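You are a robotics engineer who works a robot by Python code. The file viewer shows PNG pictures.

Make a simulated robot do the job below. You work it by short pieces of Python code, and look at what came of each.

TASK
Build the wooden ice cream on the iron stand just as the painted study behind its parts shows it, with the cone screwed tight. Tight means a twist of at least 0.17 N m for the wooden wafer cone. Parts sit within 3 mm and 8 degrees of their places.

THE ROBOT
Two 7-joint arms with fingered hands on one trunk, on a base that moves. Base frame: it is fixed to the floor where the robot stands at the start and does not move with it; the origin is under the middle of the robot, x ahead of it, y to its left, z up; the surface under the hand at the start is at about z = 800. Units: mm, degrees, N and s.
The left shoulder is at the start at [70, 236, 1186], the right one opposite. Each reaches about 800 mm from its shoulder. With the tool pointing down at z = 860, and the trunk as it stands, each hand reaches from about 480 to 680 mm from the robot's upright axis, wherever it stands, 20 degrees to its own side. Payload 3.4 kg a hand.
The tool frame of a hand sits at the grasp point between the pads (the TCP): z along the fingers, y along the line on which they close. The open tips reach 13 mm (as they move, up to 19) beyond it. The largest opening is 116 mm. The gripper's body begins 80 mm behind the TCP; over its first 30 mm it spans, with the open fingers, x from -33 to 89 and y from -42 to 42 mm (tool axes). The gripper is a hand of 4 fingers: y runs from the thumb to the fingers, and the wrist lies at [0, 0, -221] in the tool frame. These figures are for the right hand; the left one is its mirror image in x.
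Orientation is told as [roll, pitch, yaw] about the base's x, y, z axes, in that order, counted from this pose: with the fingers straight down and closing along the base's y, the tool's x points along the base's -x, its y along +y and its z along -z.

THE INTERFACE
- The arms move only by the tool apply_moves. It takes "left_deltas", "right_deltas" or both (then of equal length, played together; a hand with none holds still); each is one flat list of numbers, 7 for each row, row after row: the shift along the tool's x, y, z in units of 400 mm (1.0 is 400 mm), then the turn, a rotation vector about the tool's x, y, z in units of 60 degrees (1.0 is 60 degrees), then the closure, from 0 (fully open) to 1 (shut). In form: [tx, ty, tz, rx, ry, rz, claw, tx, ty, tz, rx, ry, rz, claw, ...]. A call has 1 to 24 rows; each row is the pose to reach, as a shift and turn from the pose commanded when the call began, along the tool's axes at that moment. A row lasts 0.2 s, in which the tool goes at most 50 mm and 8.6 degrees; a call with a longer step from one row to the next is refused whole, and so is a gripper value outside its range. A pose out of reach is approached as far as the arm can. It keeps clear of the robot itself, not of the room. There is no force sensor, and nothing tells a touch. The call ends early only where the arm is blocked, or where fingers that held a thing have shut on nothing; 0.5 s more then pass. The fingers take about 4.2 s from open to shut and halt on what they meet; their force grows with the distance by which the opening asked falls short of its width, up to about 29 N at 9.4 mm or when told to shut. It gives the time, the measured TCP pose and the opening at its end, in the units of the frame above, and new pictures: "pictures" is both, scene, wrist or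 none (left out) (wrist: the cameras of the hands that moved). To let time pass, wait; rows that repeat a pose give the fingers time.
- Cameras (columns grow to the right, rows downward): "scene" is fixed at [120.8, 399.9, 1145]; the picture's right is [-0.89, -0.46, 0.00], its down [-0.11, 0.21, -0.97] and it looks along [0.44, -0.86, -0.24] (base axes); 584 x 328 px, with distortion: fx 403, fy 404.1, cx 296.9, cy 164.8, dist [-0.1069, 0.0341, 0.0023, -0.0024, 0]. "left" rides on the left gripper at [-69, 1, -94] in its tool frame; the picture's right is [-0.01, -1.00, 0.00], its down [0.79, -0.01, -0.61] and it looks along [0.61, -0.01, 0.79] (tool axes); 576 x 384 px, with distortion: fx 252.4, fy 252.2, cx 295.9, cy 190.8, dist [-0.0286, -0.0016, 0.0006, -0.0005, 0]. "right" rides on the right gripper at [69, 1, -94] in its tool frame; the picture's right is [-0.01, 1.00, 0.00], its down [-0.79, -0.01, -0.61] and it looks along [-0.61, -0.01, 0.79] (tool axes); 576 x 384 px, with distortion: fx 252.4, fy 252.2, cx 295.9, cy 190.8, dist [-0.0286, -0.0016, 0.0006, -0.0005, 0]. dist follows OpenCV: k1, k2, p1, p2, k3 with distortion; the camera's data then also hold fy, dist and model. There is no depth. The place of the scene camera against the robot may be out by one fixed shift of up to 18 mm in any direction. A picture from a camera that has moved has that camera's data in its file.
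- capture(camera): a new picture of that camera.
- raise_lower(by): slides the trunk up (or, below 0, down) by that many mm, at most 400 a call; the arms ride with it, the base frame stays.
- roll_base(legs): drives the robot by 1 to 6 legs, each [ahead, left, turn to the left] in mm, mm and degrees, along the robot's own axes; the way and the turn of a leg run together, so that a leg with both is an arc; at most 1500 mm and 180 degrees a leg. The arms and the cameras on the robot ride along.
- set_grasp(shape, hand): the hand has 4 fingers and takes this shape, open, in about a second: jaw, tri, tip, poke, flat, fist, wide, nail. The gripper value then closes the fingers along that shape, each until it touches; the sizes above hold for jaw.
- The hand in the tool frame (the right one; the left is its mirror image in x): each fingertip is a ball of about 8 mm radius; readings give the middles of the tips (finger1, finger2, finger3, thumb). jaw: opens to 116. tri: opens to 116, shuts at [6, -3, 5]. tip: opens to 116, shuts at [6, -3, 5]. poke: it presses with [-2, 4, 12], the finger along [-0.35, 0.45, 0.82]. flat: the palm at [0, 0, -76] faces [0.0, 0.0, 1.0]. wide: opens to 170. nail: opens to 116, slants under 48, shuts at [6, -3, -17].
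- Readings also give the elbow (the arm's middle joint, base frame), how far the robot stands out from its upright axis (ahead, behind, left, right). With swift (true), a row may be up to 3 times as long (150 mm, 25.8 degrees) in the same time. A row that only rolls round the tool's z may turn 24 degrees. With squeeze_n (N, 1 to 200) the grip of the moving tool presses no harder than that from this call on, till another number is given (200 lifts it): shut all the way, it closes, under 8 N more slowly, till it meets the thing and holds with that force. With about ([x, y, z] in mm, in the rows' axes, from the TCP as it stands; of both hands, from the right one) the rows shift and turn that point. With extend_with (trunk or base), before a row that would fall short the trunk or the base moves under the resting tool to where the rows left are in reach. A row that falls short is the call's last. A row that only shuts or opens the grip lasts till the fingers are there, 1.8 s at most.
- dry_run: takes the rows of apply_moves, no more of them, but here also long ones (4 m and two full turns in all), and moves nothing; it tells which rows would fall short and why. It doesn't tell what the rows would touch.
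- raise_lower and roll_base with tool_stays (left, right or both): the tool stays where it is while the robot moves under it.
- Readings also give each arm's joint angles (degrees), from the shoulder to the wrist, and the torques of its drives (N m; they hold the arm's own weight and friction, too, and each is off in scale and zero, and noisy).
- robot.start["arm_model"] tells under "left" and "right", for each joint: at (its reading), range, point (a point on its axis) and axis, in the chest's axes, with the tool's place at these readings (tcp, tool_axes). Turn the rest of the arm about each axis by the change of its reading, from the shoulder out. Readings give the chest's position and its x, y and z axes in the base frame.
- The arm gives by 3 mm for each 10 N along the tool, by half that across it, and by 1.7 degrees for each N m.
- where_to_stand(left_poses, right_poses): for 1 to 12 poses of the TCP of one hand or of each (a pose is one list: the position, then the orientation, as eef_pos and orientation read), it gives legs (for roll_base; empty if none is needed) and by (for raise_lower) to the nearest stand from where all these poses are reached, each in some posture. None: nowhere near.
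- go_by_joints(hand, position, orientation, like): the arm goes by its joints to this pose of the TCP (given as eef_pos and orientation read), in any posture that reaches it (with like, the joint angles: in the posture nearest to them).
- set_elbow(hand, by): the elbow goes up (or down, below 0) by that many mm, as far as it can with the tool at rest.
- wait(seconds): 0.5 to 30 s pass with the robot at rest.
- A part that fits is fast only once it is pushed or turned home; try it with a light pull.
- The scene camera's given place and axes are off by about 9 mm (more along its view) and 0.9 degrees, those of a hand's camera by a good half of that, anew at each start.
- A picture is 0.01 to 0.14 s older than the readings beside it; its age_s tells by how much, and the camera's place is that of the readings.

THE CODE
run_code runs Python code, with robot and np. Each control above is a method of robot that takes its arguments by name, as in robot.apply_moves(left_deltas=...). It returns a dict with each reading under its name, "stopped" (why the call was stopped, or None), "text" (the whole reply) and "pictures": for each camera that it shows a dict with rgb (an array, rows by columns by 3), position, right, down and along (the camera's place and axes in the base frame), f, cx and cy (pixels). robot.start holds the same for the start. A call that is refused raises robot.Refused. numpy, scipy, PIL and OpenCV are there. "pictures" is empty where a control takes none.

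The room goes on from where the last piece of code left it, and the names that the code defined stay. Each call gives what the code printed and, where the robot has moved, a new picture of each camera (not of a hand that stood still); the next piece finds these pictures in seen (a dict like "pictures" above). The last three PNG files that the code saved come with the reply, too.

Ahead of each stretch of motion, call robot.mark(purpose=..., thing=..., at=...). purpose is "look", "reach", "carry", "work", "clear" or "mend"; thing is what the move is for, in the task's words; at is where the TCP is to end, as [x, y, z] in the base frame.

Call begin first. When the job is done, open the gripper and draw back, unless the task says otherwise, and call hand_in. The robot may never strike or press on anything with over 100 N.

Request:
begin()

```text
The code runs in /workdir/runs/start0.
time: 0.0
left_eef_pos: [406.7, -62.9, 1096.4]
left_orientation: [0.1, 0.1, 0.0]
left_grip_width: 116.1
left_shape: jaw
left_fingertips: [[-18.6, 65.8, 4.8], [19.3, 66.1, 4.9], [19.0, -65.7, 4.8], [-18.4, -66.0, 5.1]]
left_joint angles: [97.1, 2.9, -73.9, 84.4, -84.4, 107.0, -6.7]
left_joint torques: [12.2, 0.66, 6.49, -0.17, -0.06, 0.0, -0.07]
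left_elbow: [340.1, 221.8, 1228.3]
right_eef_pos: [323.6, -469.2, 1141.6]
right_orientation: [0.1, 0.0, 0.0]
right_grip_width: 115.7
right_shape: jaw
right_fingertips: [[18.4, 66.1, 4.6], [-18.8, 66.1, 5.2], [-18.8, -66.5, 5.2], [18.5, -66.3, 4.5]]
right_joint angles: [96.2, -13.7, 62.4, 108.5, 73.9, 115.2, -9.9]
right_joint torques: [11.26, 0.27, -6.09, -1.11, 0.08, 0.02, -0.07]
right_elbow: [339.9, -195.9, 1227.6]
trunk travel left (down, up): [-693.0, 247.0]
robot x, y, heading: [-2.1, 4.6, -0.3]
stands out: [502.0, 263.0, 296.0, 545.0]
chest position: [3.0, -0.8, 1187.0]
chest axes: [[1.0, 0.0, -0.0029], [0.0, 1.0, 0.001], [0.0029, -0.001, 1.0]]
at 0 s; pictures: scene, right, left
```

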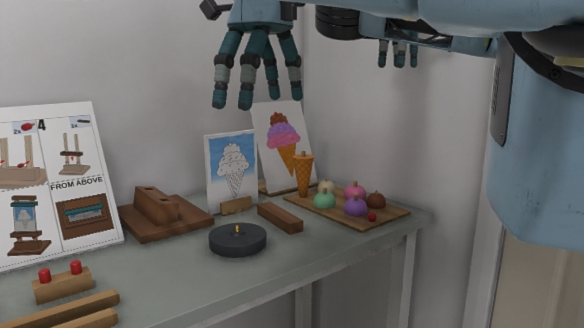

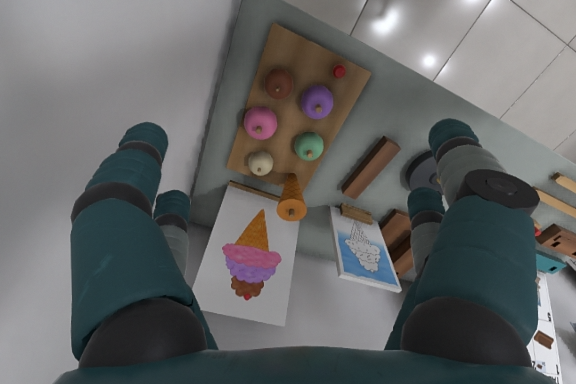

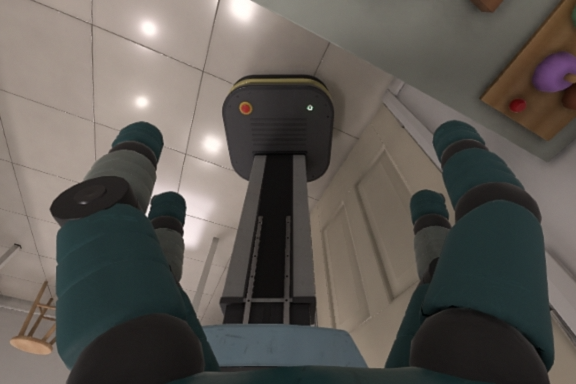

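```python
from PIL import Image
import cv2, json
S=robot.start
print(S.keys())
for k,v in S['pictures'].items():
    print(k,{a:(b if a!='rgb' else b.shape) for a,b in v.items()})
print(S['arm_model'])
def up(img,box,s,name):
    x0,y0,x1,y1=box
    c=img[y0:y1,x0:x1]
    c=cv2.resize(c,None,fx=s,fy=s,interpolation=cv2.INTER_CUBIC)
    Image.fromarray(c).save(name)
up(S['pictures']['scene']['rgb'],(190,90,430,270),5,'a.png')
up(S['pictures']['right']['rgb'],(180,10,460,200),5,'b.png')
up(S['pictures']['right']['rgb'],(180,160,420,340),5,'c.png')
```

```text
dict_keys(['stopped', 'text', 'time', 'left_eef_pos', 'left_orientation', 'left_grip_width', 'left_shape', 'left_fingertips', 'left_joint angles', 'left_joint torques', 'left_elbow', 'right_eef_pos', 'right_orientation', 'right_grip_width', 'right_shape', 'right_fingertips', 'right_joint angles', 'right_joint torques', 'right_elbow', 'trunk travel left (down, up)', 'robot x, y, heading', 'stands out', 'chest position', 'chest axes', 'pictures', 'arm_model'])
scene {'position': array([ 120.8,  399.9, 1145. ]), 'right': array([-0.889 , -0.4579,  0.    ]), 'down': array([-0.1086,  0.2109, -0.9715]), 'along': array([ 0.4448, -0.8636, -0.2372]), 'f': 403.0, 'cx': 296.9, 'cy': 164.8, 'fy': 404.1, 'dist': array([-0.1069,  0.0341,  0.0023, -0.0024,  0.    ]), 'model': 'radial', 'age_s': 0.084, 'rgb': (328, 584, 3)}
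right {'position': array([ 254.5, -469. , 1238.2]), 'right': array([0.0098, 1.    , 0.0012]), 'down': array([ 0.7958, -0.0085,  0.6055]), 'along': array([ 0.6055, -0.0049, -0.7959]), 'f': 252.4, 'cx': 295.9, 'cy': 190.8, 'fy': 252.2, 'dist': array([-0.0286, -0.0016,  0.0006, -0.0005,  0.    ]), 'model': 'radial', 'age_s': 0.036, 'rgb': (384, 576, 3)}
left {'position': array([ 476. ,  -62.6, 1190.6]), 'right': array([ 8.9e-03, -1.0e+00, -9.0e-04]), 'down': array([-0.7948, -0.0076,  0.6069]), 'along': array([-0.6068, -0.0048, -0.7948]), 'f': 252.4, 'cx': 295.9, 'cy': 190.8, 'fy': 252.2, 'dist': array([-0.0286, -0.0016,  0.0006, -0.0005,  0.    ]), 'model': 'radial', 'age_s': 0.031, 'rgb': (384, 576, 3)}
{'left': {'at': [97.1, 2.86, -73.85, 84.36, -84.41, 107.0, -6.66], 'range': [[-66.0, 170.0], [-23.0, 147.0], [-147.0, 147.0], [2.0, 144.0], [-164.0, 164.0], [-115.0, 115.0], [-172.0, 172.0]], 'point': [[66.6, 170.4, 0.1], [66.6, 237.3, 0.0], [147.9, 241.4, 10.4], [337.9, 223.5, 42.7], [376.8, 135.4, 74.1], [399.4, -60.5, 134.7], [399.7, -60.6, 79.7]], 'axis': [[0.0, -1.0, 0.001], [-0.1265, 0.001, 0.992], [-0.9907, -0.05, -0.1263], [0.1353, -0.2787, -0.9508], [-0.1096, 0.9495, -0.294], [0.9932, 0.1162, 0.0049], [-0.005, 0.0011, 1.0]], 'slides': [False, False, False, False, False, False, False], 'tcp': [400.5, -60.8, -86.7], 'tool_axes': [[-1.0, -0.0002, -0.005], [-0.0002, 1.0, -0.0011], [0.005, -0.0011, -1.0]]}, 'right': {'at': [96.2, -13.67, 62.4, 108.47, 73.91, 115.16, -9.88], 'range': [[-66.0, 170.0], [-23.0, 147.0], [-147.0, 147.0], [2.0, 144.0], [-164.0, 164.0], [-115.0, 115.0], [-172.0, 172.0]], 'point': [[66.6, -167.9, 0.5], [66.6, -234.8, 0.5], [145.8, -215.5, 9.4], [335.2, -194.9, 43.8], [347.6, -282.8, 92.5], [315.1, -466.7, 180.3], [315.4, -466.8, 125.3]], 'axis':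 [[0.0, -1.0, 0.001], [0.1109, -0.001, -0.9938], [0.9657, 0.2364, 0.1075], [0.2071, -0.451, -0.8682], [-0.1573, -0.8912, 0.4255], [0.9852, -0.1715, 0.0049], [0.0048, -0.0011, -1.0]], 'slides': [False, False, False, False, False, False, False], 'tcp': [316.2, -467.0, -41.1], 'tool_axes': [[-1.0, 0.0, -0.0048], [0.0, 1.0, -0.0011], [0.0048, -0.0011, -1.0]]}}
at 0 s; pictures: a.png, b.png, c.png
```

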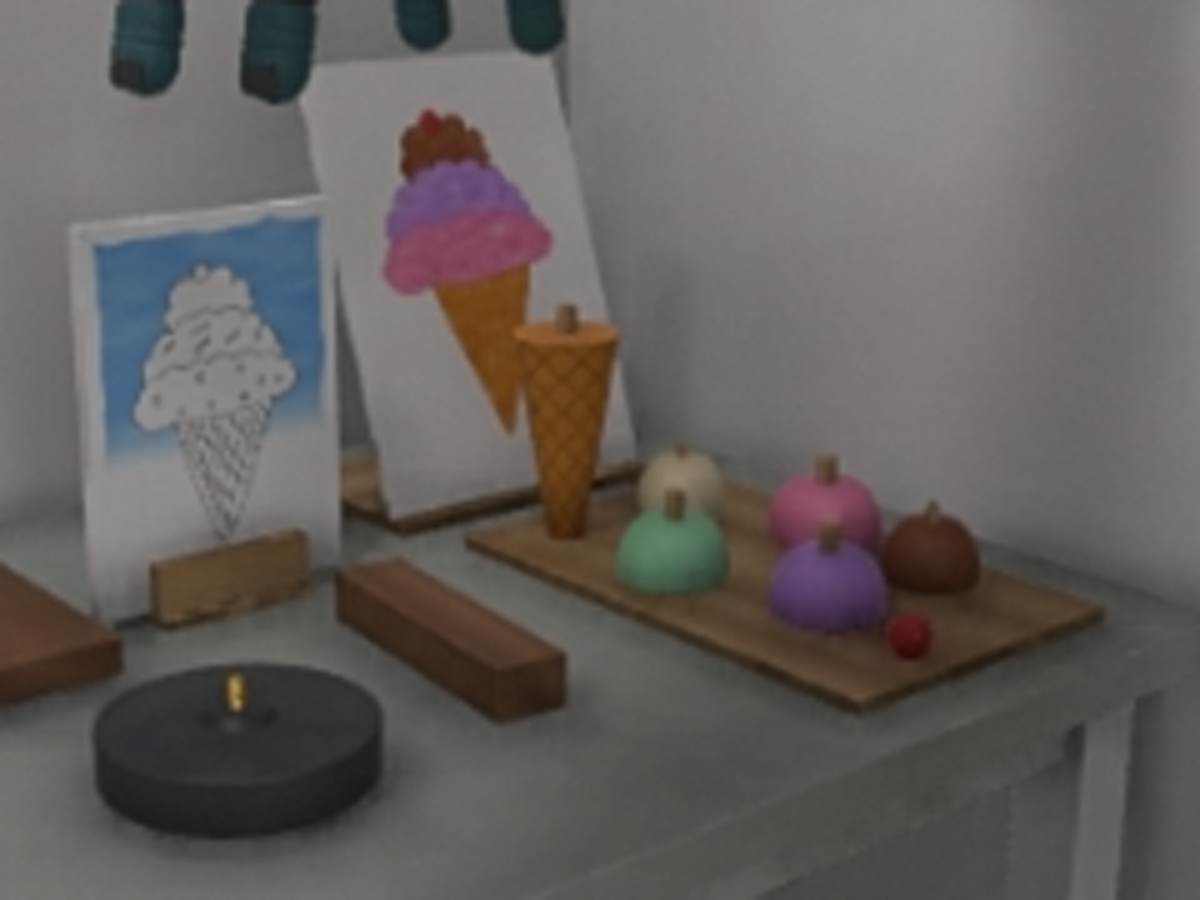

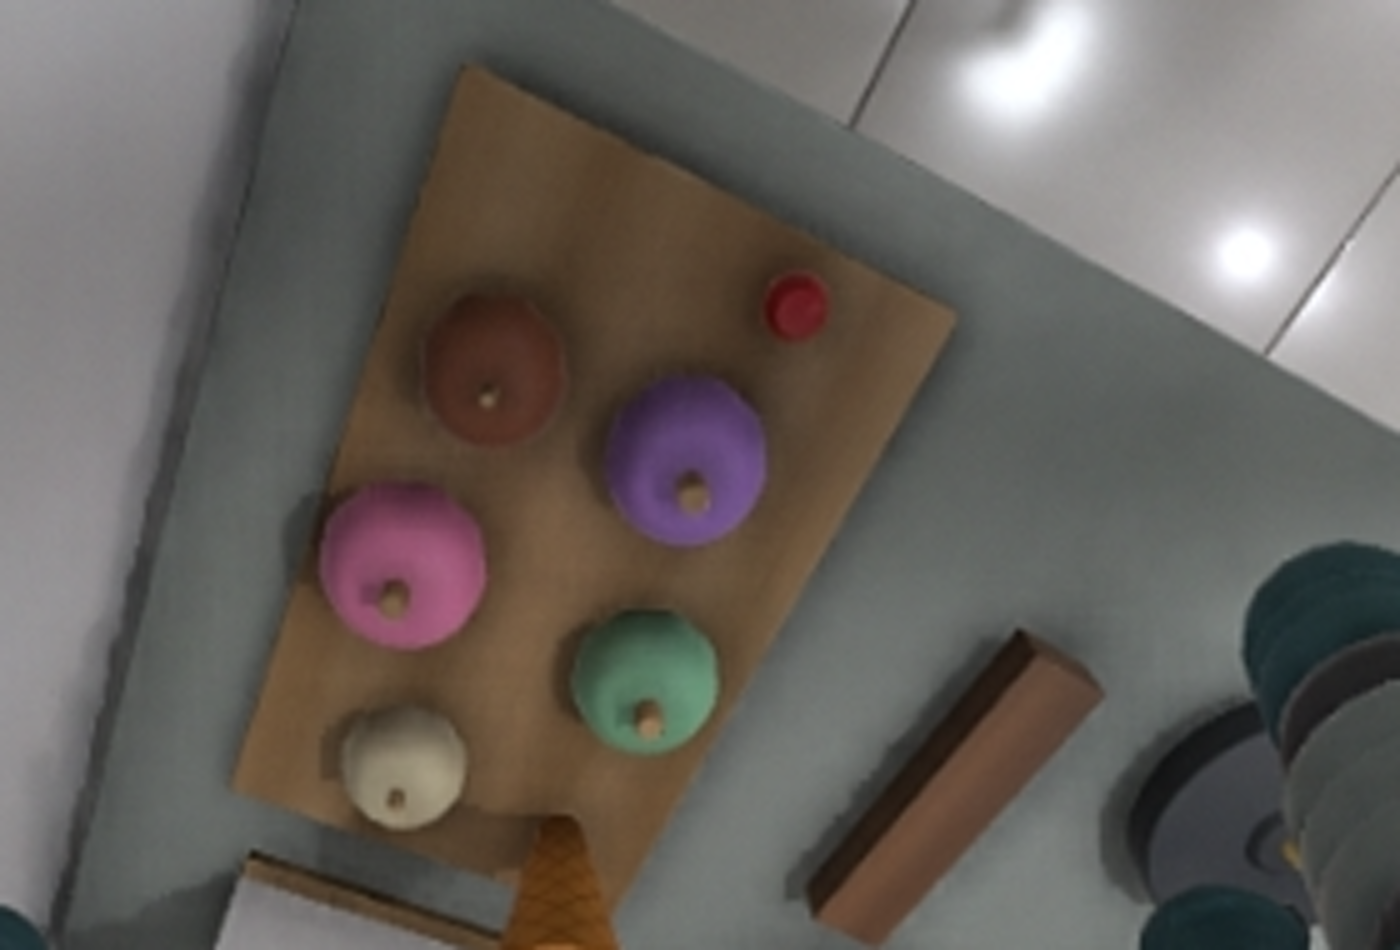

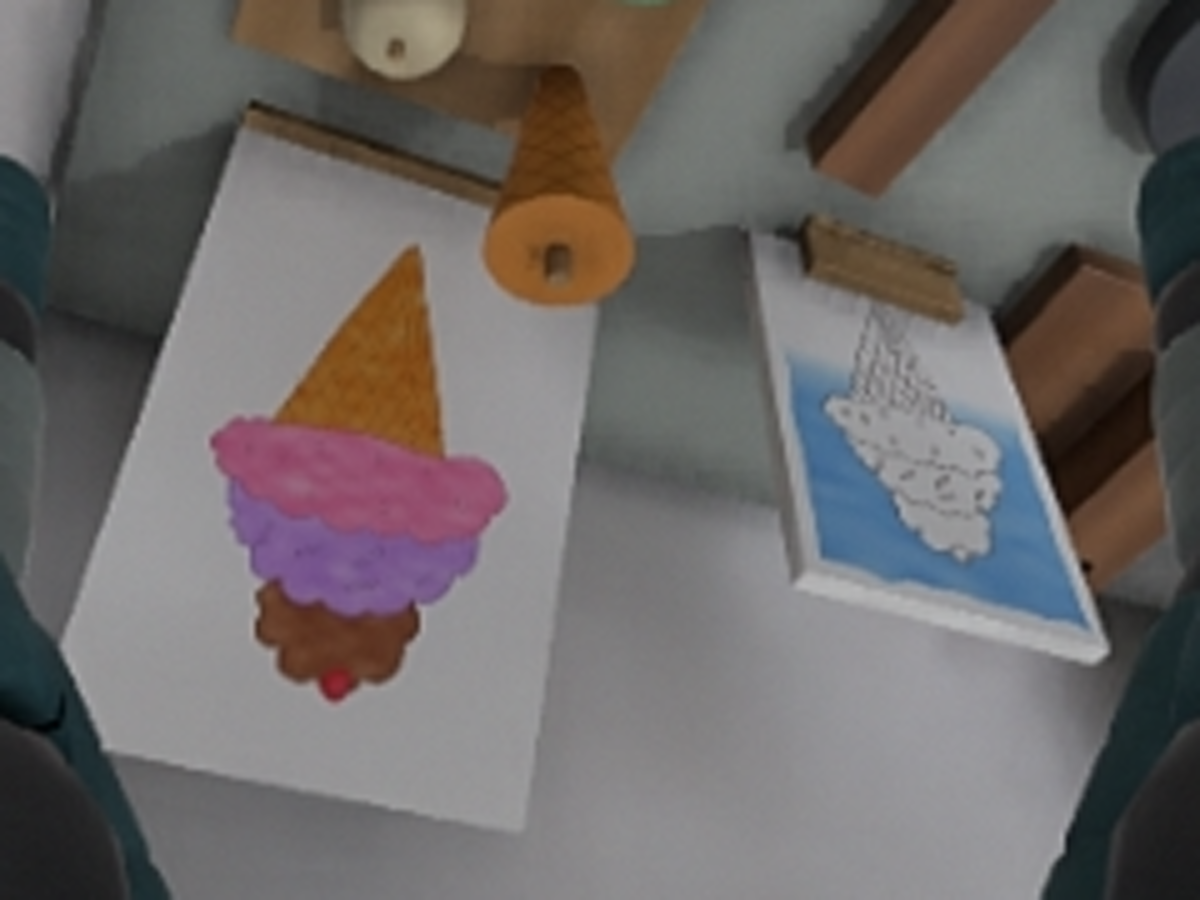

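```python
from scipy.spatial.transform import Rotation as Rot
from scipy.optimize import least_squares
np.set_printoptions(precision=2,suppress=True,linewidth=160)
def K(c): return np.array([[c['f'],0,c['cx']],[0,c['fy'],c['cy']],[0,0,1.]])
def Rc(c): return np.array([c['right'],c['down'],c['along']]).T
def ray(c,uv):
    p=cv2.undistortPointsIter(np.array([[uv]],float),K(c),np.array(c['dist']),None,None,(3,50,1e-9))[0,0]
    d=Rc(c)@np.array([p[0],p[1],1]); return np.array(c['position'],float),d/np.linalg.norm(d)
def proj(c,P):
    P=np.atleast_2d(np.array(P,float)); q=(P-c['position'])@Rc(c)
    return cv2.projectPoints(q,np.zeros(3),np.zeros(3),K(c),np.array(c['dist']))[0][:,0]
def onz(c,uv,z):
    o,d=ray(c,uv); return o+d*(z-o[2])/d[2]
def tri(*obs):
    A=np.zeros((3,3));b=np.zeros(3);rs=[ray(c,uv) for c,uv in obs]
    for o,d in rs:
        M=np.eye(3)-np.outer(d,d);A+=M;b+=M@o
    P=np.linalg.solve(A,b)
    return P,np.array([np.linalg.norm(np.cross(P-o,d)) for o,d in rs])
def avg(cam,n=6):
    ims=[robot.capture(camera=cam)['pictures'][cam] for i in range(n)]
    c=dict(ims[-1]); c['rgb']=np.mean([i['rgb'].astype(float) for i in ims],0).round().astype(np.uint8)
    return c
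sc0=avg('scene',8); r0=avg('right',8)
print(r0['position'])
def grid(img,box,s,name,step=10,pts=None,gain=1.0):
    x0,y0,x1,y1=box
    c=img[y0:y1,x0:x1]
    c=np.clip(cv2.resize(c,None,fx=s,fy=s,interpolation=cv2.INTER_CUBIC)*gain,0,255).astype(np.uint8).copy()
    for x in range((x0//step+1)*step,x1,step):
        X=int((x-x0+.5)*s); cv2.line(c,(X,0),(X,8),(255,255,0),1); cv2.putText(c,str(x),(X-12,20),0,.4,(255,255,0),1)
    for y in range((y0//step+1)*step,y1,step):
        Y=int((y-y0+.5)*s); cv2.line(c,(0,Y),(8,Y),(255,255,0),1); cv2.putText(c,str(y),(10,Y+4),0,.4,(255,255,0),1)
    if pts is not None:
        for p in pts:
            cv2.circle(c,(int(round((p[0]-x0+.5)*s)),int(round((p[1]-y0+.5)*s))),1,(0,255,255),-1)
    Image.fromarray(c).save(name)
def A(x,y): return (190+x/5-.5,90+y/5-.5)
def B(x,y): return (180+x/5-.5,10+y/5-.5)
def C(x,y): return (180+x/5-.5,160+y/5-.5)
for n,a,b in [('conepeg',A(567,307),C(558,275)),('pinkpeg',A(826,457),B(392,605)),('purppeg',A(831,524),B(693,497)),('brownpeg',A(934,503),B(487,399)),('greenpeg',A(674,492),B(650,725)),('cream',A(682,444),B(396,801)),('cherry',A(909,636),B(797,307)),('stud',A(236,676),B(1292,853)),('trayc1',A(860,702),B(956,316)),('trayc2',A(1103,609),B(468,66)),('bar',A(565,655),B(1025,635)),('bar2',A(500,669),B(1103,690)),('studyTR',A(550,55),C(30,740)),('studyTL',A(298,65),C(523,830)),('canvasTL',A(72,228),C(1108,652))]:
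    print(n,*tri((sc0,a),(r0,b)))
grid(sc0['rgb'],(200,210,280,265),14,'a.png',5,gain=1.5)
grid(sc0['rgb'],(280,140,400,235),10,'b.png',5,gain=1.4)
grid(sc0['rgb'],(0,0,584,328),2,'c.png',50,gain=1.3)
```

```text
[ 254.5 -469.  1238.2]
conepeg [ 547.27 -477.24  935.03] [10.36 10.36]
pinkpeg [ 427.75 -528.94  864.12] [8.43 8.43]
purppeg [ 393.39 -434.73  861.9 ] [7.18 7.18]
brownpeg [ 363.67 -495.93  859.92] [6.33 6.33]
greenpeg [ 474.48 -445.45  860.89] [8.95 8.95]
cream [ 508.24 -536.12  856.84] [10.11 10.11]
cherry [ 345.94 -403.01  828.11] [6.25 6.25]
stud [ 545.13 -190.58  843.68] [11.42 11.42]
trayc1 [ 350.82 -351.    816.09] [5.85 5.85]
trayc2 [ 282.39 -499.57  820.31] [5.01 5.01]
bar [ 461.14 -309.04  827.3 ] [12.1 12.1]
bar2 [ 478.44 -278.12  830.26] [9.12 9.12]
studyTR [ 645.29 -646.09 1042.27] [9.16 9.16]
studyTL [ 714.89 -491.51 1042.26] [12.54 12.54]
canvasTL [ 689.17 -275.17  990.81] [11.79 11.79]
at 0 s; pictures: a.png, b.png, c.png
```

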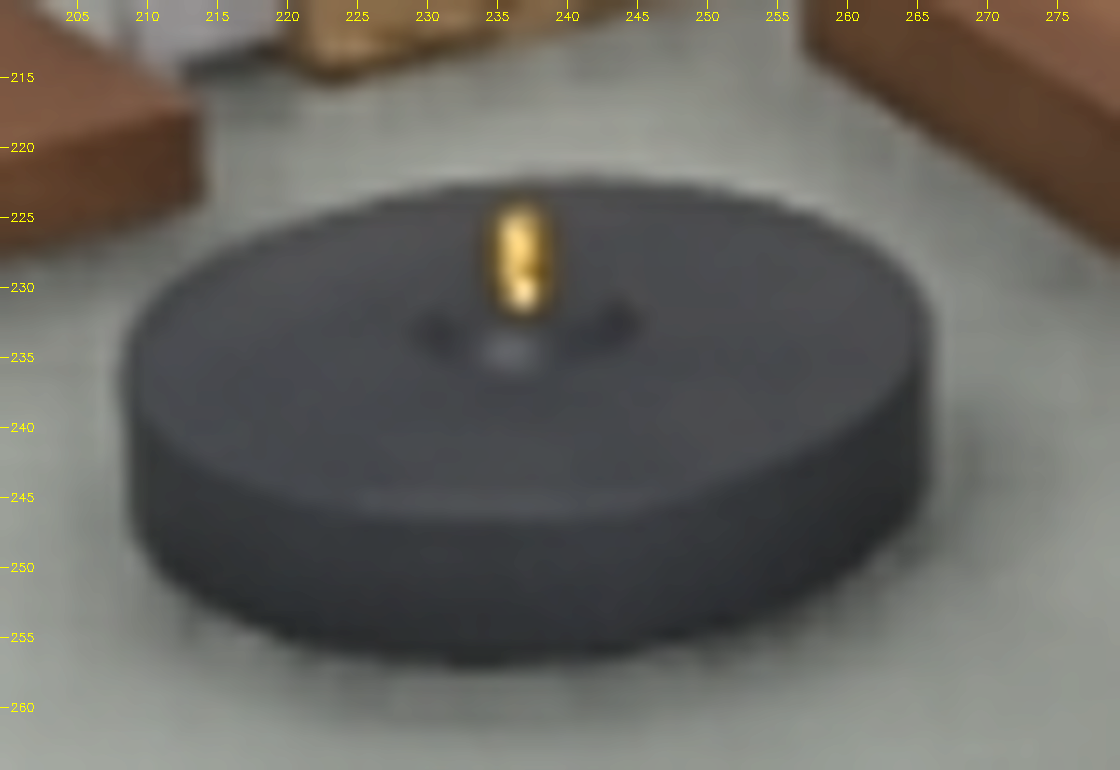

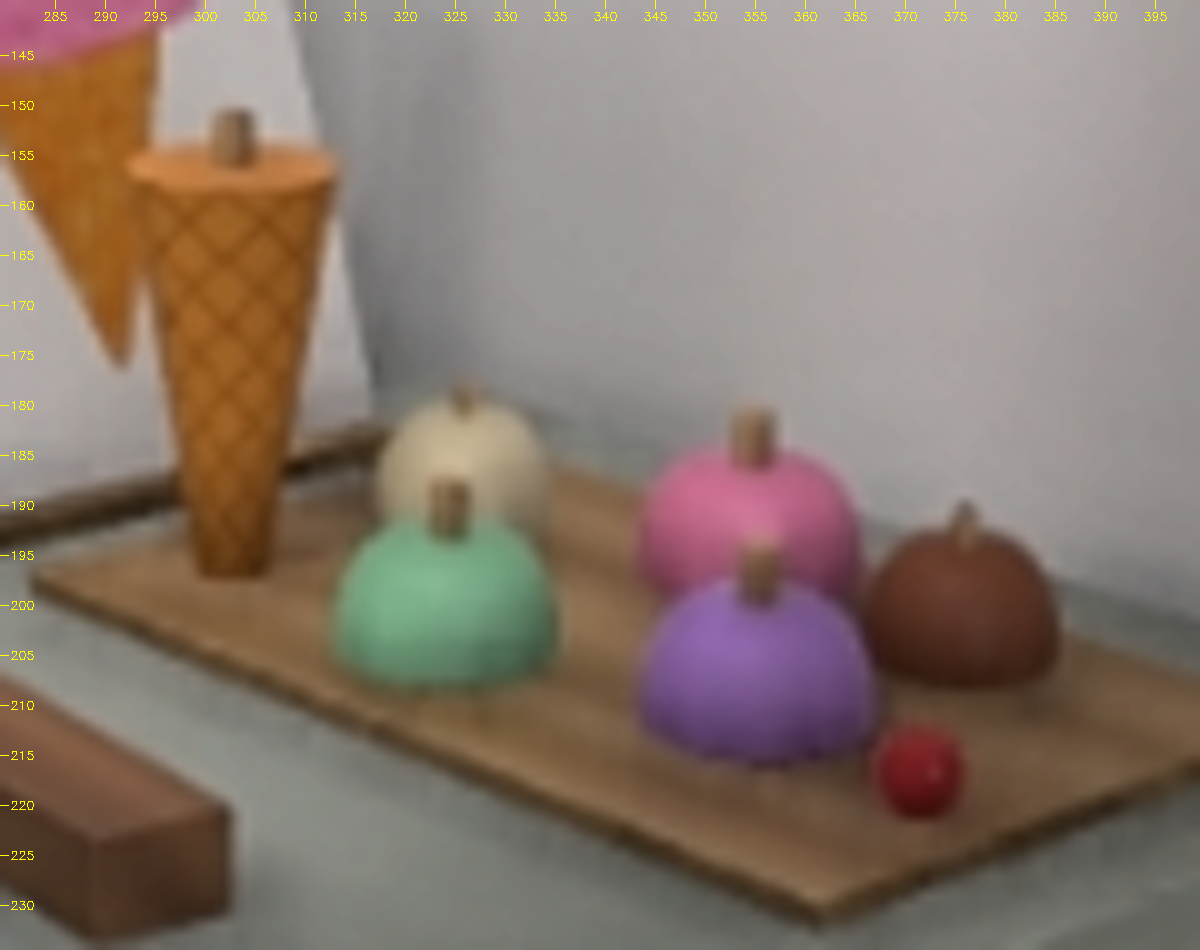

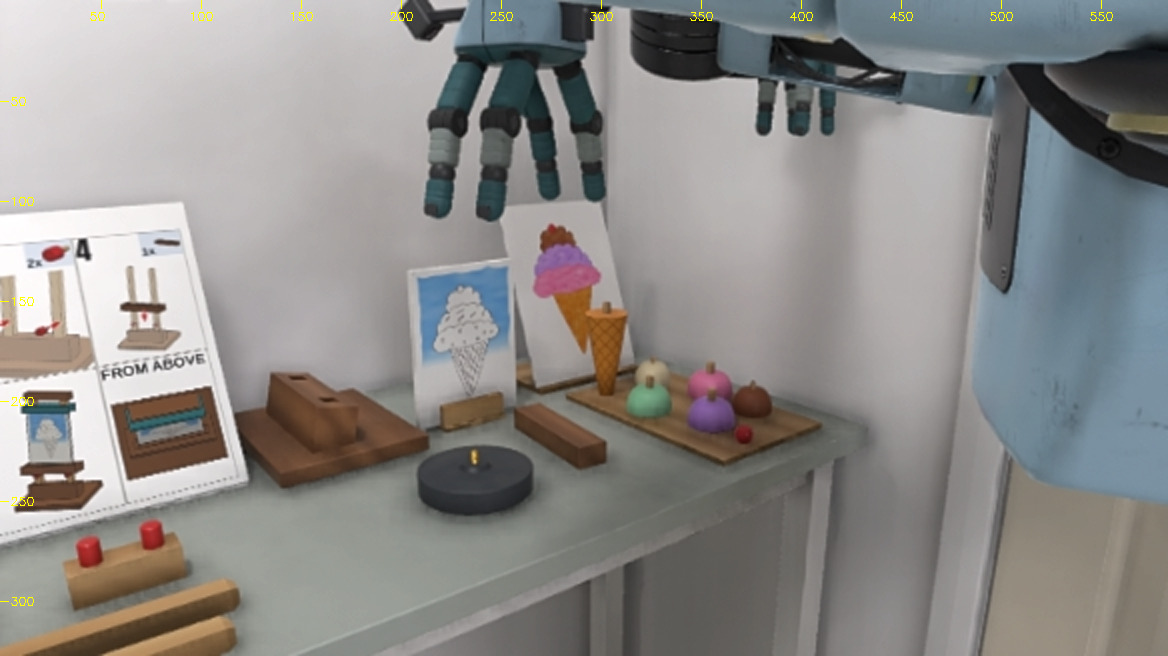

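```python
R0=np.diag([-1.,1,-1])
def Rtool(ori): return Rot.from_euler('xyz',ori,degrees=True).as_matrix()@R0
def pose(r,h='right'): return np.array(r[h+'_eef_pos'],float),Rtool(r[h+'_orientation'])
def tips(r,h='right'):
    p,R=pose(r,h); return p+np.array(r[h+'_fingertips'])@R.T
rs=[robot.capture(camera='scene') for i in range(6)]
print(rs[0].keys()); print(rs[0]['text'])
for r in rs: print(r.get('right_joint torques'),r.get('right_eef_pos'),r.get('right_fingertips'))
pl=proj(sc0,tips(S,'left')); pr=proj(sc0,tips(S,'right'))
print(pl,pr)
grid(sc0['rgb'],(200,60,320,120),10,'a.png',5,pts=pl,gain=1.6)
grid(sc0['rgb'],(365,30,430,80),14,'b.png',5,pts=pr,gain=1.6)
p2=proj(r0,tips(S,'right'));print(p2)
grid(r0['rgb'],(80,100,520,260),3,'c.png',20,pts=p2,gain=1.6)
p,R=pose(S); print((r0['position']-p)@R, R.T@Rc(r0))
```

```text
dict_keys(['stopped', 'text', 'taken', 'pictures'])
taken
None None None
None None None
None None None
None None None
None None None
None None None
[[224.23 111.62]
 [249.94 113.15]
 [300.11 104.18]
 [278.02 103.38]] [[400.83  71.87]
 [382.35  71.84]
 [397.92  71.6 ]
 [414.25  71.61]]
[[444.93 142.72]
 [420.59 205.46]
 [173.06 207.22]
 [147.84 145.11]]
[ 69.1    0.37 -96.6 ] [[-0.01 -0.8  -0.61]
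 [ 1.   -0.01 -0.01]
 [ 0.   -0.61  0.8 ]]
at 0 s; pictures: a.png, b.png, c.png
```

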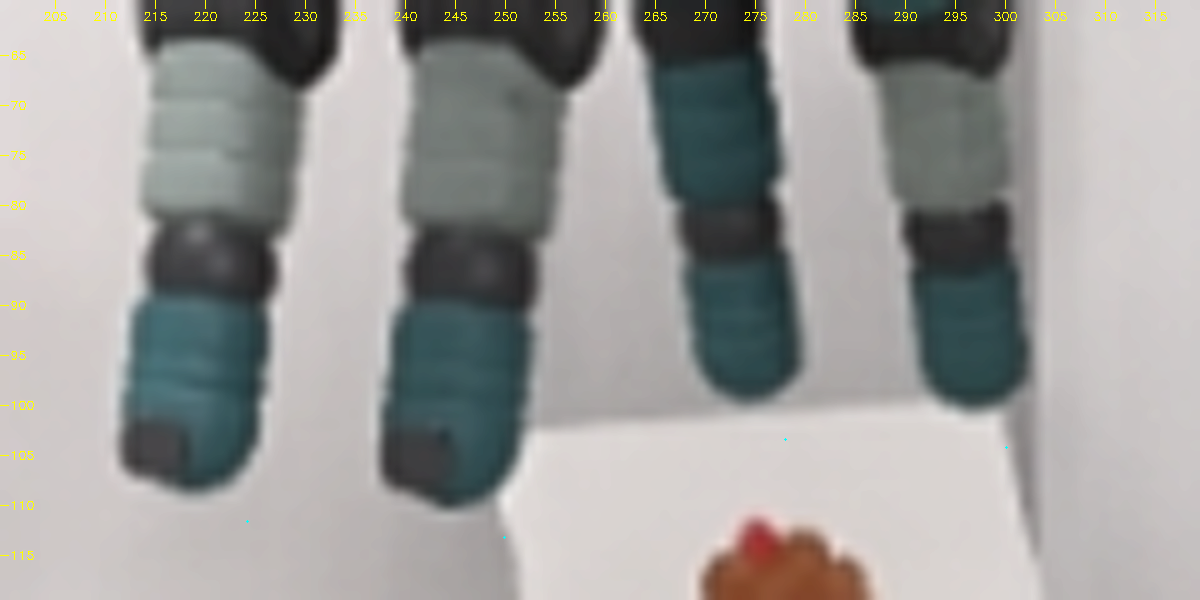

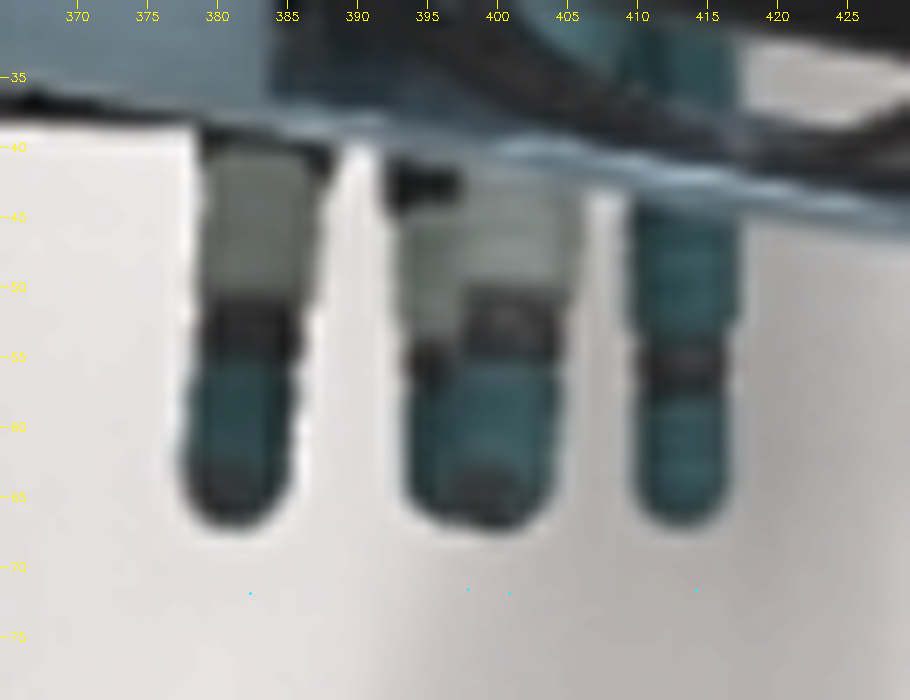

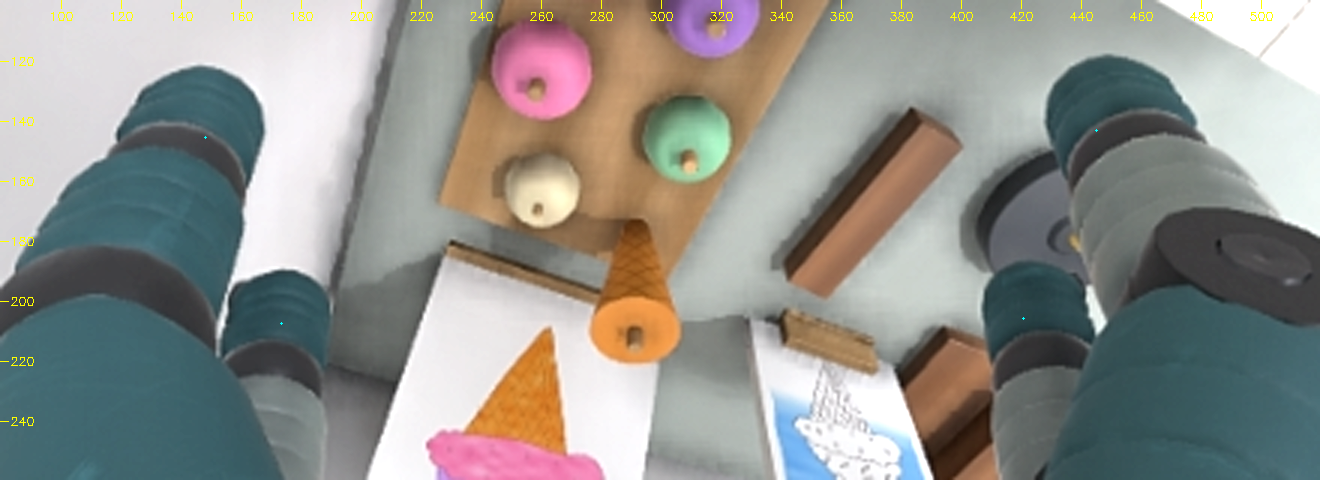

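```python
grid(r0['rgb'],(220,15,380,130),8,'a.png',5,gain=1.5)
grid(r0['rgb'],(220,120,410,230),7,'b.png',5,gain=1.5)
a=r0['rgb']
im=np.vstack([np.hstack([a[115:160,112:172],a[115:160,422:482]]),np.hstack([a[180:225,140:200],a[180:225,395:455]])])
grid(im,(0,0,120,90),10,'c.png',5,gain=1.8)
```

```text
at 0 s; pictures: a.png, b.png, c.png
```

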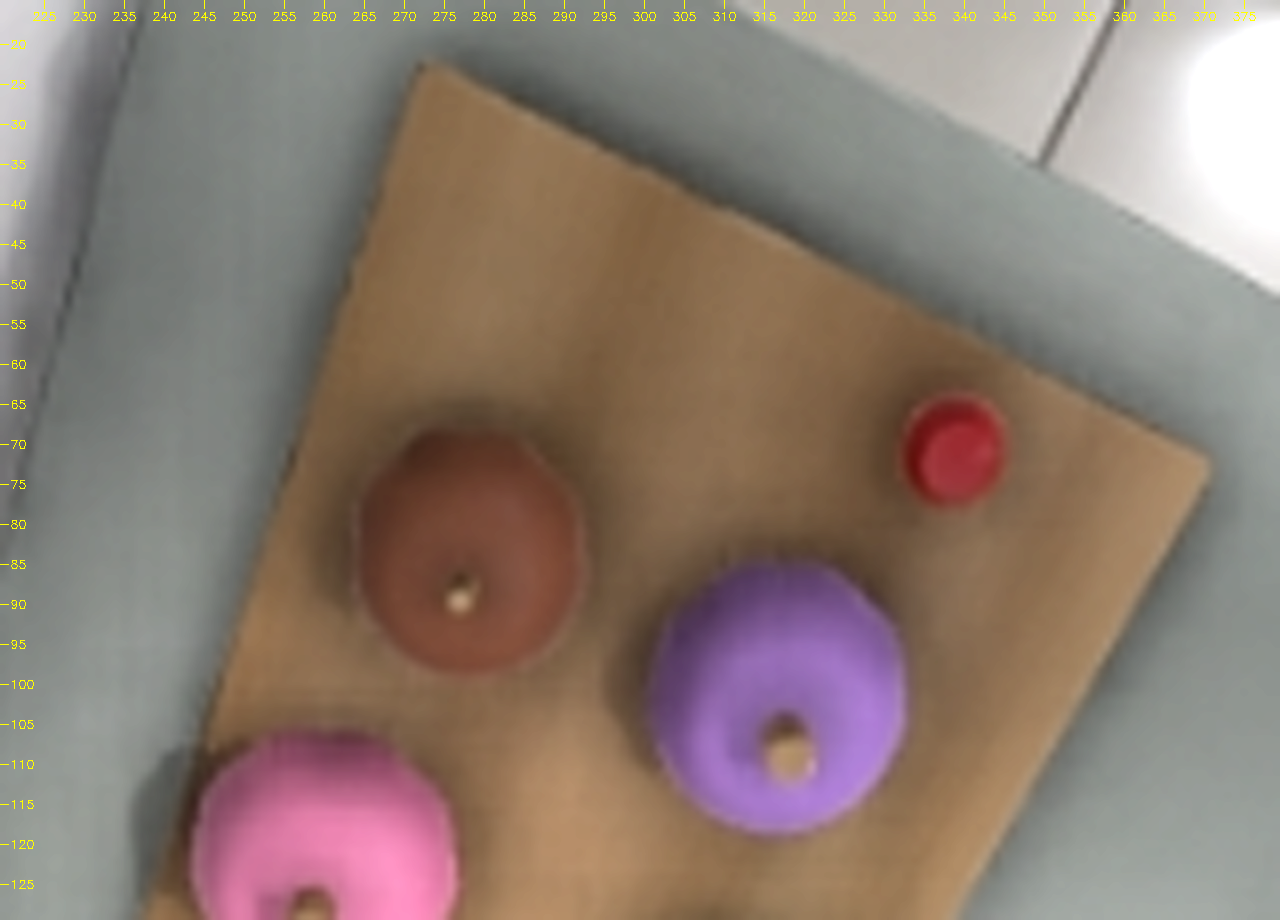

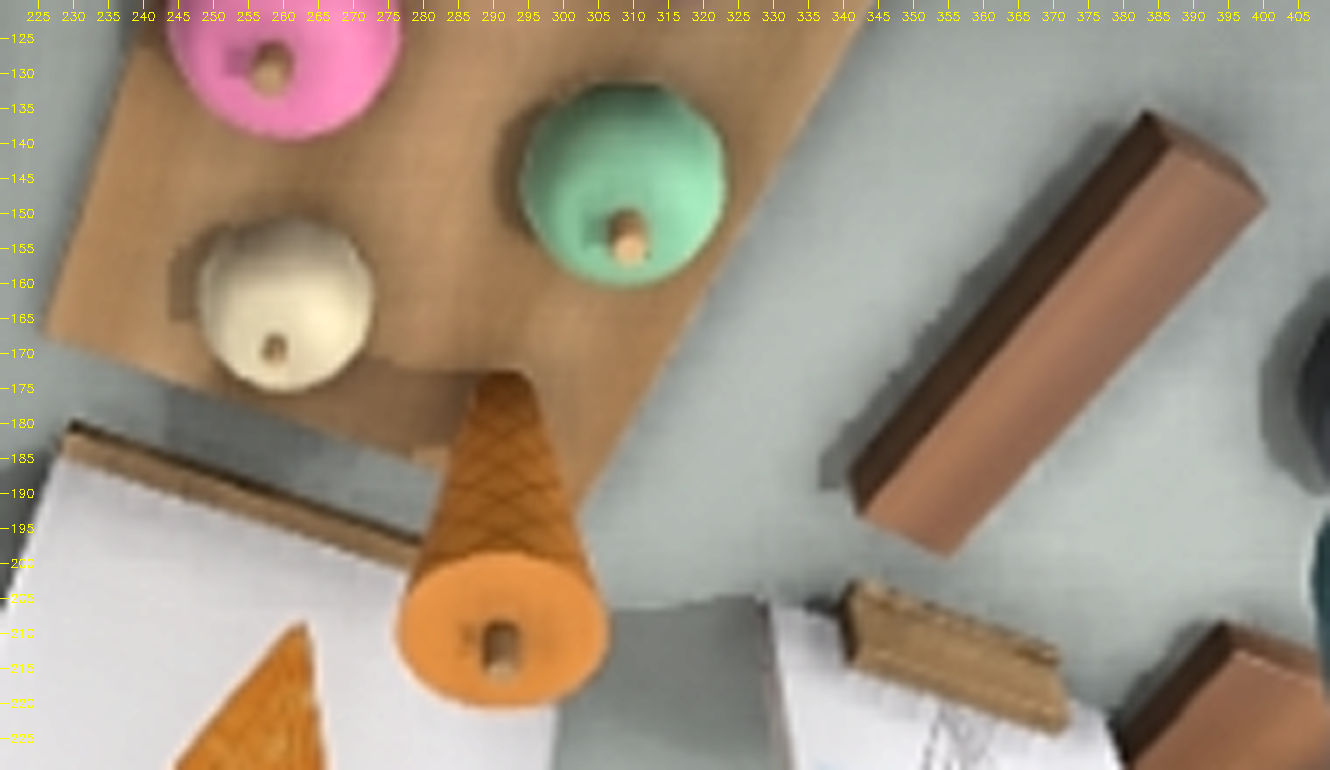

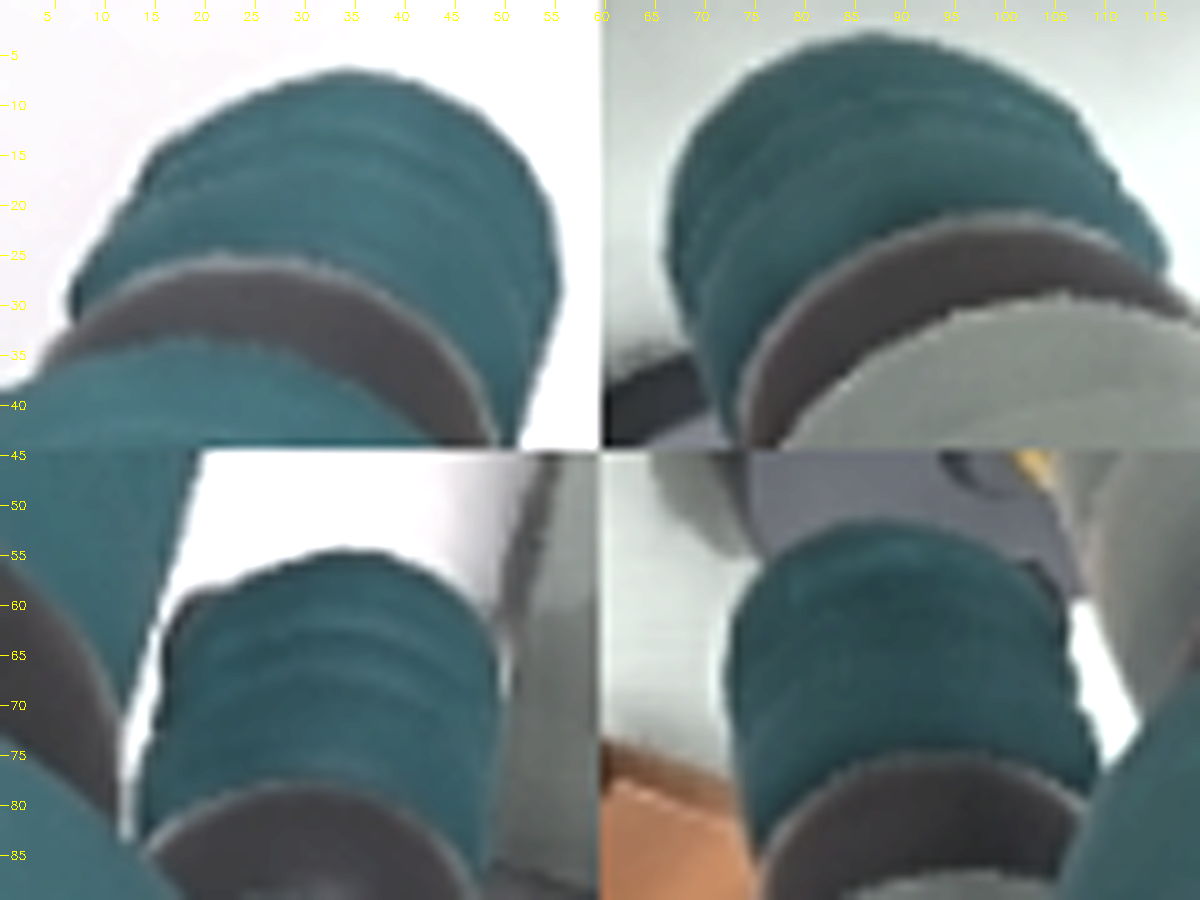

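```python
p_s,R_s=pose(S)
camT0=np.array([69,1,-94.]); camR0=R_s.T@Rc(r0)
u,_,vt=np.linalg.svd(camR0); camR0=u@vt
def mk(base,pos,R):
    c=dict(base); c['position']=np.array(pos); c['right'],c['down'],c['along']=R.T; return c
def scam(x): return mk(sc0,sc0['position']+x[:3],Rot.from_rotvec(x[3:6],degrees=True).as_matrix()@Rc(sc0))
def hcam(x,p,R): return mk(r0,p+R@(camT0+x[:3]),R@Rot.from_rotvec(x[3:6],degrees=True).as_matrix()@camR0)
def G(box,s): return lambda X,Y:(box[0]+X/s-.5,box[1]+Y/s-.5)
ga=G((220,15),8); gb=G((220,120),7); gs=G((280,140),10); gt=G((200,210),14)
views={'r0':(p_s,R_s)}
obs={
'conepeg':{'s':gs(234,111),'r0':gb(502,660)},
'conetop':{'s':gs(234,165),'r0':gb(502,631)},
'pinkpeg':{'s':gs(753,412),'r0':gb(269,77)},
'purppeg':{'s':gs(762,546),'r0':ga(790,760)},
'brownpeg':{'s':gs(966,503),'r0':ga(459,600)},
'greenpeg':{'s':gs(450,484),'r0':gb(629,248)},
'creampeg':{'s':gs(465,384),'r0':gb(274,355)},
'cherry':{'s':gs(920,773),'r0':ga(953,450)},
'stud':{'s':gt(520,208),'r0':(438.5,181)},
'tray1':{'s':gs(822,909),'r0':ga(1213,462)},
'tray2':{'s':A(1103,608),'r0':ga(426,60)},
'bar1':{'s':gs(232,806),'r0':gb(1178,139)},
'bar2':{'s':gs(100,838),'r0':gb(1268,201)},
'bar3':{'s':A(337,570),'r0':gb(948,558)},
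'bar4':{'s':A(397,557),'r0':gb(861,513)},
'studyTL':{'s':A(298,65),'r0':C(523,830)},
'studytip':{'s':gs(123,374),'r0':gb(302,620)},
'studych':{'s':A(430,122),'r0':C(337,685)},
}
stips=list(zip(tips(S,'left'),[(218.7,101.9),(244.8,103.3),(297,94.8),(274.3,94.3)]))
tr=tips(S,'right'); stips+=[(tr[0],(400,63.6)),(tr[1],(381.3,63.5)),(tr[3],(413.1,63.7))]
htips=[]
for c,o,pp in [((18.7,-66.1,4.9),(112,115),[(350,68),(450,95),(520,160),(558,240),(563,285)]),((18.7,66.1,4.9),(362,115),[(880,33),(780,58),(700,120),(668,210),(668,265)]),((-18.7,-66.1,4.9),(140,135),[(350,547),(430,570),(485,620),(502,690)]),((-18.7,66.1,4.9),(335,135),[(880,520),(800,540),(742,600),(727,670)])]:
    for q in pp: htips.append((np.array(c),G(o,10)(*q)))
wts={('stud','r0'):0.3}
def BA(verbose=True):
    global XS,XH,PT,SC,DV
    names=[n for n in obs if len(obs[n])>1]; vs=list(views)
    def cams(x):
        cs={'s':scam(x[:6])}
        for i,v in enumerate(vs):
            d=x[13+6*i:19+6*i]; p,R=views[v]
            cs[v]=hcam(x[6:12],p+d[:3],Rot.from_rotvec(d[3:],degrees=True).as_matrix()@R)
        return cs
    n0=13+6*len(vs); x0=np.zeros(n0); x0[12]=8
    cs=cams(x0)
    x0=np.r_[x0,np.concatenate([tri(*[(cs[v],uv) for v,uv in obs[n].items()])[0] for n in names])]
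    def f(x):
        cs=cams(x); r=[x[:3]/12,x[3:6]/0.9,x[6:9]/4,x[9:12]/.5,[(x[12]-8)/.4]]
        for i in range(len(vs)):
            d=x[13+6*i:19+6*i]; r+=[d[:3]/.5,d[3:]/.1]
        P=x[n0:].reshape(-1,3)
        for v in cs:
            ii=[i for i,n in enumerate(names) if v in obs[n]]
            if ii: r.append(((proj(cs[v],P[ii])-np.array([obs[names[i]][v] for i in ii]))*np.array([[wts.get((names[i],v),1)] for i in ii])/.4).ravel())
        r.append(((proj(cs['s'],[a for a,b in stips])-np.array([b for a,b in stips]))/.6).ravel())
        c=hcam(x[6:12],np.zeros(3),np.eye(3))
        for cc,uv in htips:
            o,d=ray(c,uv); r.append([(np.linalg.norm(np.cross(cc-o,d))-x[12])/.6])
        return np.concatenate(r)
    s=least_squares(f,x0,loss='soft_l1',f_scale=1.5); x=s.x
    XS=x[:6];XH=x[6:12];SC=scam(XS);PT=dict(zip(names,x[n0:].reshape(-1,3)));DV=cams(x)
    sd=np.sqrt(np.diag(np.linalg.inv(s.jac.T@s.jac)))
    if verbose:
        print('cost',s.cost,'XS',XS,'XH',XH,'sd',sd[6:12],'r',x[12])
        for i,v in enumerate(vs): print(v,x[13+6*i:19+6*i])
        for i,n in enumerate(names): print(n,PT[n],sd[n0+3*i:n0+3*i+3],{v:np.round(np.linalg.norm(proj(DV[v],PT[n])[0]-uv),1).item() for v,uv in obs[n].items()})
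        print((proj(SC,[a for a,b in stips])-np.array([b for a,b in stips])).T)
BA()
c=DV['r0']
for uv in [(240,0),(215,100),(192,200)]: print('wall',onz(c,uv,800))
for uv in [(302,10),(460,96),(575,150)]: print('edge',onz(c,uv,800))
print(tri((SC,A(550,55)),(c,C(30,740))),tri((SC,A(72,228)),(c,C(1108,652))),tri((SC,A(326,197)),(c,C(803,566))))
```

```text
cost 9.723882229073812 XS [  5.27 -11.87  -6.83   0.54   0.52  -0.36] XH [-1.77 -2.12 -2.34 -0.39 -0.32 -0.02] sd [0.73 1.11 0.9  0.37 0.37 0.25] r 7.952182878132202
r0 [ 0.06  0.01  0.02  0.01 -0.01  0.02]
conepeg [ 546.86 -478.36  925.1 ] [2.4  2.17 2.61] {'s': 0.6, 'r0': 0.4}
conetop [ 548.04 -478.58  912.38] [2.33 2.24 2.57] {'s': 0.0, 'r0': 0.0}
pinkpeg [ 428.84 -530.85  851.59] [2.18 2.36 2.54] {'s': 0.3, 'r0': 0.2}
purppeg [ 394.65 -433.89  851.45] [1.99 1.97 2.13] {'s': 0.3, 'r0': 0.2}
brownpeg [ 365.02 -496.72  847.6 ] [1.99 2.01 2.21] {'s': 0.1, 'r0': 0.0}
greenpeg [ 475.47 -445.85  850.7 ] [2.21 2.26 2.5 ] {'s': 0.2, 'r0': 0.1}
creampeg [ 509.59 -538.22  845.94] [2.6  2.75 2.98] {'s': 0.2, 'r0': 0.2}
cherry [ 346.03 -401.59  817.32] [2.13 2.03 2.13] {'s': 0.1, 'r0': 0.1}
stud [ 544.55 -189.38  841.01] [2.8  3.28 2.83] {'s': 0.1, 'r0': 1.1}
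tray1 [ 350.47 -347.55  806.39] [2.24 2.15 2.17] {'s': 0.4, 'r0': 0.3}
tray2 [ 281.85 -500.26  807.4 ] [2.2  2.02 2.27] {'s': 0.3, 'r0': 0.2}
bar1 [ 461.1  -302.92  823.93] [2.26 2.44 2.42] {'s': 0.4, 'r0': 0.3}
bar2 [ 478.12 -275.64  824.35] [2.27 2.53 2.48] {'s': 0.1, 'r0': 0.1}
bar3 [ 598.91 -344.5   824.16] [2.82 2.79 3.2 ] {'s': 0.2, 'r0': 0.2}
bar4 [ 582.79 -372.45  823.5 ] [2.77 2.74 3.14] {'s': 0.2, 'r0': 0.2}
studyTL [ 711.88 -493.61 1033.81] [3.33 2.34 2.96] {'s': 0.1, 'r0': 0.1}
studytip [ 611.77 -541.15  834.77] [3.35 3.27 3.6 ] {'s': 0.1, 'r0': 0.1}
studych [ 671.33 -558.47 1000.82] [3.52 2.65 3.05] {'s': 0.6, 'r0': 0.3}
[[-0.12  0.24 -0.03  0.03 -0.19 -0.33  0.13]
 [-0.15 -0.08  0.28  0.   -0.08 -0.03  0.08]]
wall [ 255.05 -544.99  800.  ]
wall [ 394.19 -607.2   800.  ]
wall [ 616.05 -704.27  800.  ]
edge [ 267.89 -458.21  800.  ]
edge [ 390.44 -183.78  800.  ]
edge [496.45 102.38 800.  ]
(array([ 644.89, -649.38, 1031.71]), array([2.75, 2.75])) (array([ 685.92, -277.48,  984.94]), array([0.12, 0.12])) (array([ 632.14, -395.76,  983.87]), array([1.43, 1.43]))
at 0 s; pictures: none, as the robot has not moved
```

```python
CMD={'right':[np.array(S['right_eef_pos'],float),Rtool([0,0,0])],'left':[np.array(S['left_eef_pos'],float),Rtool([0,0,0])]}
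CL={'right':0.,'left':0.}
def Ry(yaw): return Rtool([0,0,yaw])
def claw(w): return float(np.clip(1-w/116,0,1))
def rows(h,way):
    p0,Q=CMD[h]; out=[]
    for p,R,c in way:
        out+=list(Q.T@(np.array(p)-p0)/400)+list(Rot.from_matrix(Q.T@R).as_rotvec(degrees=True)/60)+[c]
    return [float(v) for v in out]
LOG=[]
def show(r,h='right'):
    print('t',r['time'],'stop',r['stopped'],'pos',r[h+'_eef_pos'],'ori',r[h+'_orientation'],'d',np.array(r[h+'_eef_pos'])-CMD[h][0],'w',r[h+'_grip_width'])
    print('   q',r[h+'_joint angles'],'tau',r[h+'_joint torques'],'elb',r[h+'_elbow'],'chest',r['chest position'])
def go(right=None,left=None,**kw):
    global last
    a={}
    if right: a['right_deltas']=rows('right',right)
    if left: a['left_deltas']=rows('left',left)
    r=robot.apply_moves(**a,**kw)
    for h,w in (('right',right),('left',left)):
        if w: CMD[h]=[np.array(w[-1][0],float),w[-1][1]]; CL[h]=w[-1][2]; show(r,h)
    if r['stopped']: print(r['text'])
    LOG.append((CMD['right'][0].copy(),CMD['right'][1].copy(),r)); last=r
    return r
def ease(n,a=.25):
    t=np.linspace(0,1,2001); v=np.minimum(1,np.minimum(t/a,(1-t)/a))+.05; s=np.cumsum(v); s=(s-s[0])/(s[-1]-s[0])
    return np.interp(np.arange(1,n+1)/n,t,s)
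def path(h,pts,R=None,c=None,n=None,vmax=42,wmax=8.2):
    p0,Q=CMD[h]; R=Q if R is None else R; c=CL[h] if c is None else c
    P=np.array([p0]+[np.array(p,float) for p in pts])
    for k in range(4):
        if len(P)>2:
            N=[P[0]]
            for i in range(len(P)-1):
                if i>0: N.append(.75*P[i]+.25*P[i+1])
                if i<len(P)-2: N.append(.25*P[i]+.75*P[i+1])
            P=np.array(N+[P[-1]])
    L=np.r_[0,np.cumsum(np.linalg.norm(np.diff(P,axis=0),axis=1))]
    rv=Rot.from_matrix(Q.T@R).as_rotvec(degrees=True)
    if n is None:
        n=2
        while True:
            m=np.diff(np.r_[0,ease(n)]).max()
            if m*L[-1]<=vmax and m*np.linalg.norm(rv)<=wmax: break
            n+=1
    return [(np.array([np.interp(s*L[-1],L,P[:,k]) for k in range(3)]),Q@Rot.from_rotvec(rv*s,degrees=True).as_matrix(),c) for s in ease(n)]
w=[([548,-478.5,970],Ry(0),0),([548,-478.5,900],Ry(0),0),([548,-478.5,990],Ry(0),0),([545,-189,990],Ry(150),0),([545,-189,930],Ry(150),0),([545,-189,930],Ry(50),0),([545,-189,930],Ry(-50),0),([545,-189,930],Ry(-150),0)]
print(robot.dry_run(right_deltas=rows('right',w))['text'])
wl=[([440,130,1110],Ry(0),0)]*len(w)
print(robot.dry_run(right_deltas=rows('right',w),left_deltas=rows('left',wl))['text'])
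for P in [(429,-531,822),(395,-434,822),(365,-497,822),(346,-402,820)]:
    print(P,robot.dry_run(right_deltas=rows('right',[(P,Ry(0),0)]))['text'])
```

```text
right hand would fall short: row 4, 5, 6, 7, 8 (row 4: the arm would meet the robot's body; short by 172.0 mm and 89.0 degrees; another posture of the arm reaches the last pose; with extend_with the robot looks for a place from which the rows are in reach)
right fingertips at the last pose, as now bent (base frame): [[592.0, -236.0, 926.0], [560.0, -255.0, 926.0], [494.0, -140.0, 926.0], [526.0, -121.0, 926.0]]
right hand would fall short: row 4, 5, 6, 7, 8 (row 4: the arm would meet the robot's body; short by 172.0 mm and 89.0 degrees; another posture of the arm reaches the last pose; with extend_with the robot looks for a place from which the rows are in reach)
left fingertips at the last pose, as now bent (base frame): [[458.0, 197.0, 1106.0], [420.0, 197.0, 1106.0], [420.0, 65.0, 1106.0], [458.0, 65.0, 1106.0]]
right fingertips at the last pose, as now bent (base frame): [[592.0, -236.0, 926.0], [560.0, -255.0, 926.0], [494.0, -140.0, 926.0], [526.0, -121.0, 926.0]]
(429, -531, 822) every row is in reach
right fingertips at the last pose, as now bent (base frame): [[408.0, -464.0, 818.0], [446.0, -464.0, 818.0], [446.0, -596.0, 818.0], [408.0, -596.0, 818.0]]
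(395, -434, 822) right hand would fall short: row 1 (row 1: the arm would meet the robot's body; short by 159.0 mm and 0.0 degrees; another posture of the arm reaches the last pose; with extend_with the robot looks for a place from which the rows are in reach)
right fingertips at the last pose, as now bent (base frame): [[374.0, -367.0, 818.0], [412.0, -367.0, 818.0], [412.0, -499.0, 818.0], [374.0, -499.0, 818.0]]
(365, -497, 822) every row is in reach
right fingertips at the last pose, as now bent (base frame): [[344.0, -430.0, 818.0], [382.0, -430.0, 818.0], [382.0, -562.0, 818.0], [344.0, -562.0, 818.0]]
(346, -402, 820) right hand would fall short: row 1 (row 1: the arm would meet the robot's body; short by 197.0 mm and 0.0 degrees; another posture of the arm reaches the last pose; with extend_with the robot looks for a place from which the rows are in reach)
right fingertips at the last pose, as now bent (base frame): [[325.0, -335.0, 816.0], [363.0, -335.0, 816.0], [363.0, -467.0, 816.0], [325.0, -467.0, 816.0]]
at 0 s; pictures: scene
```

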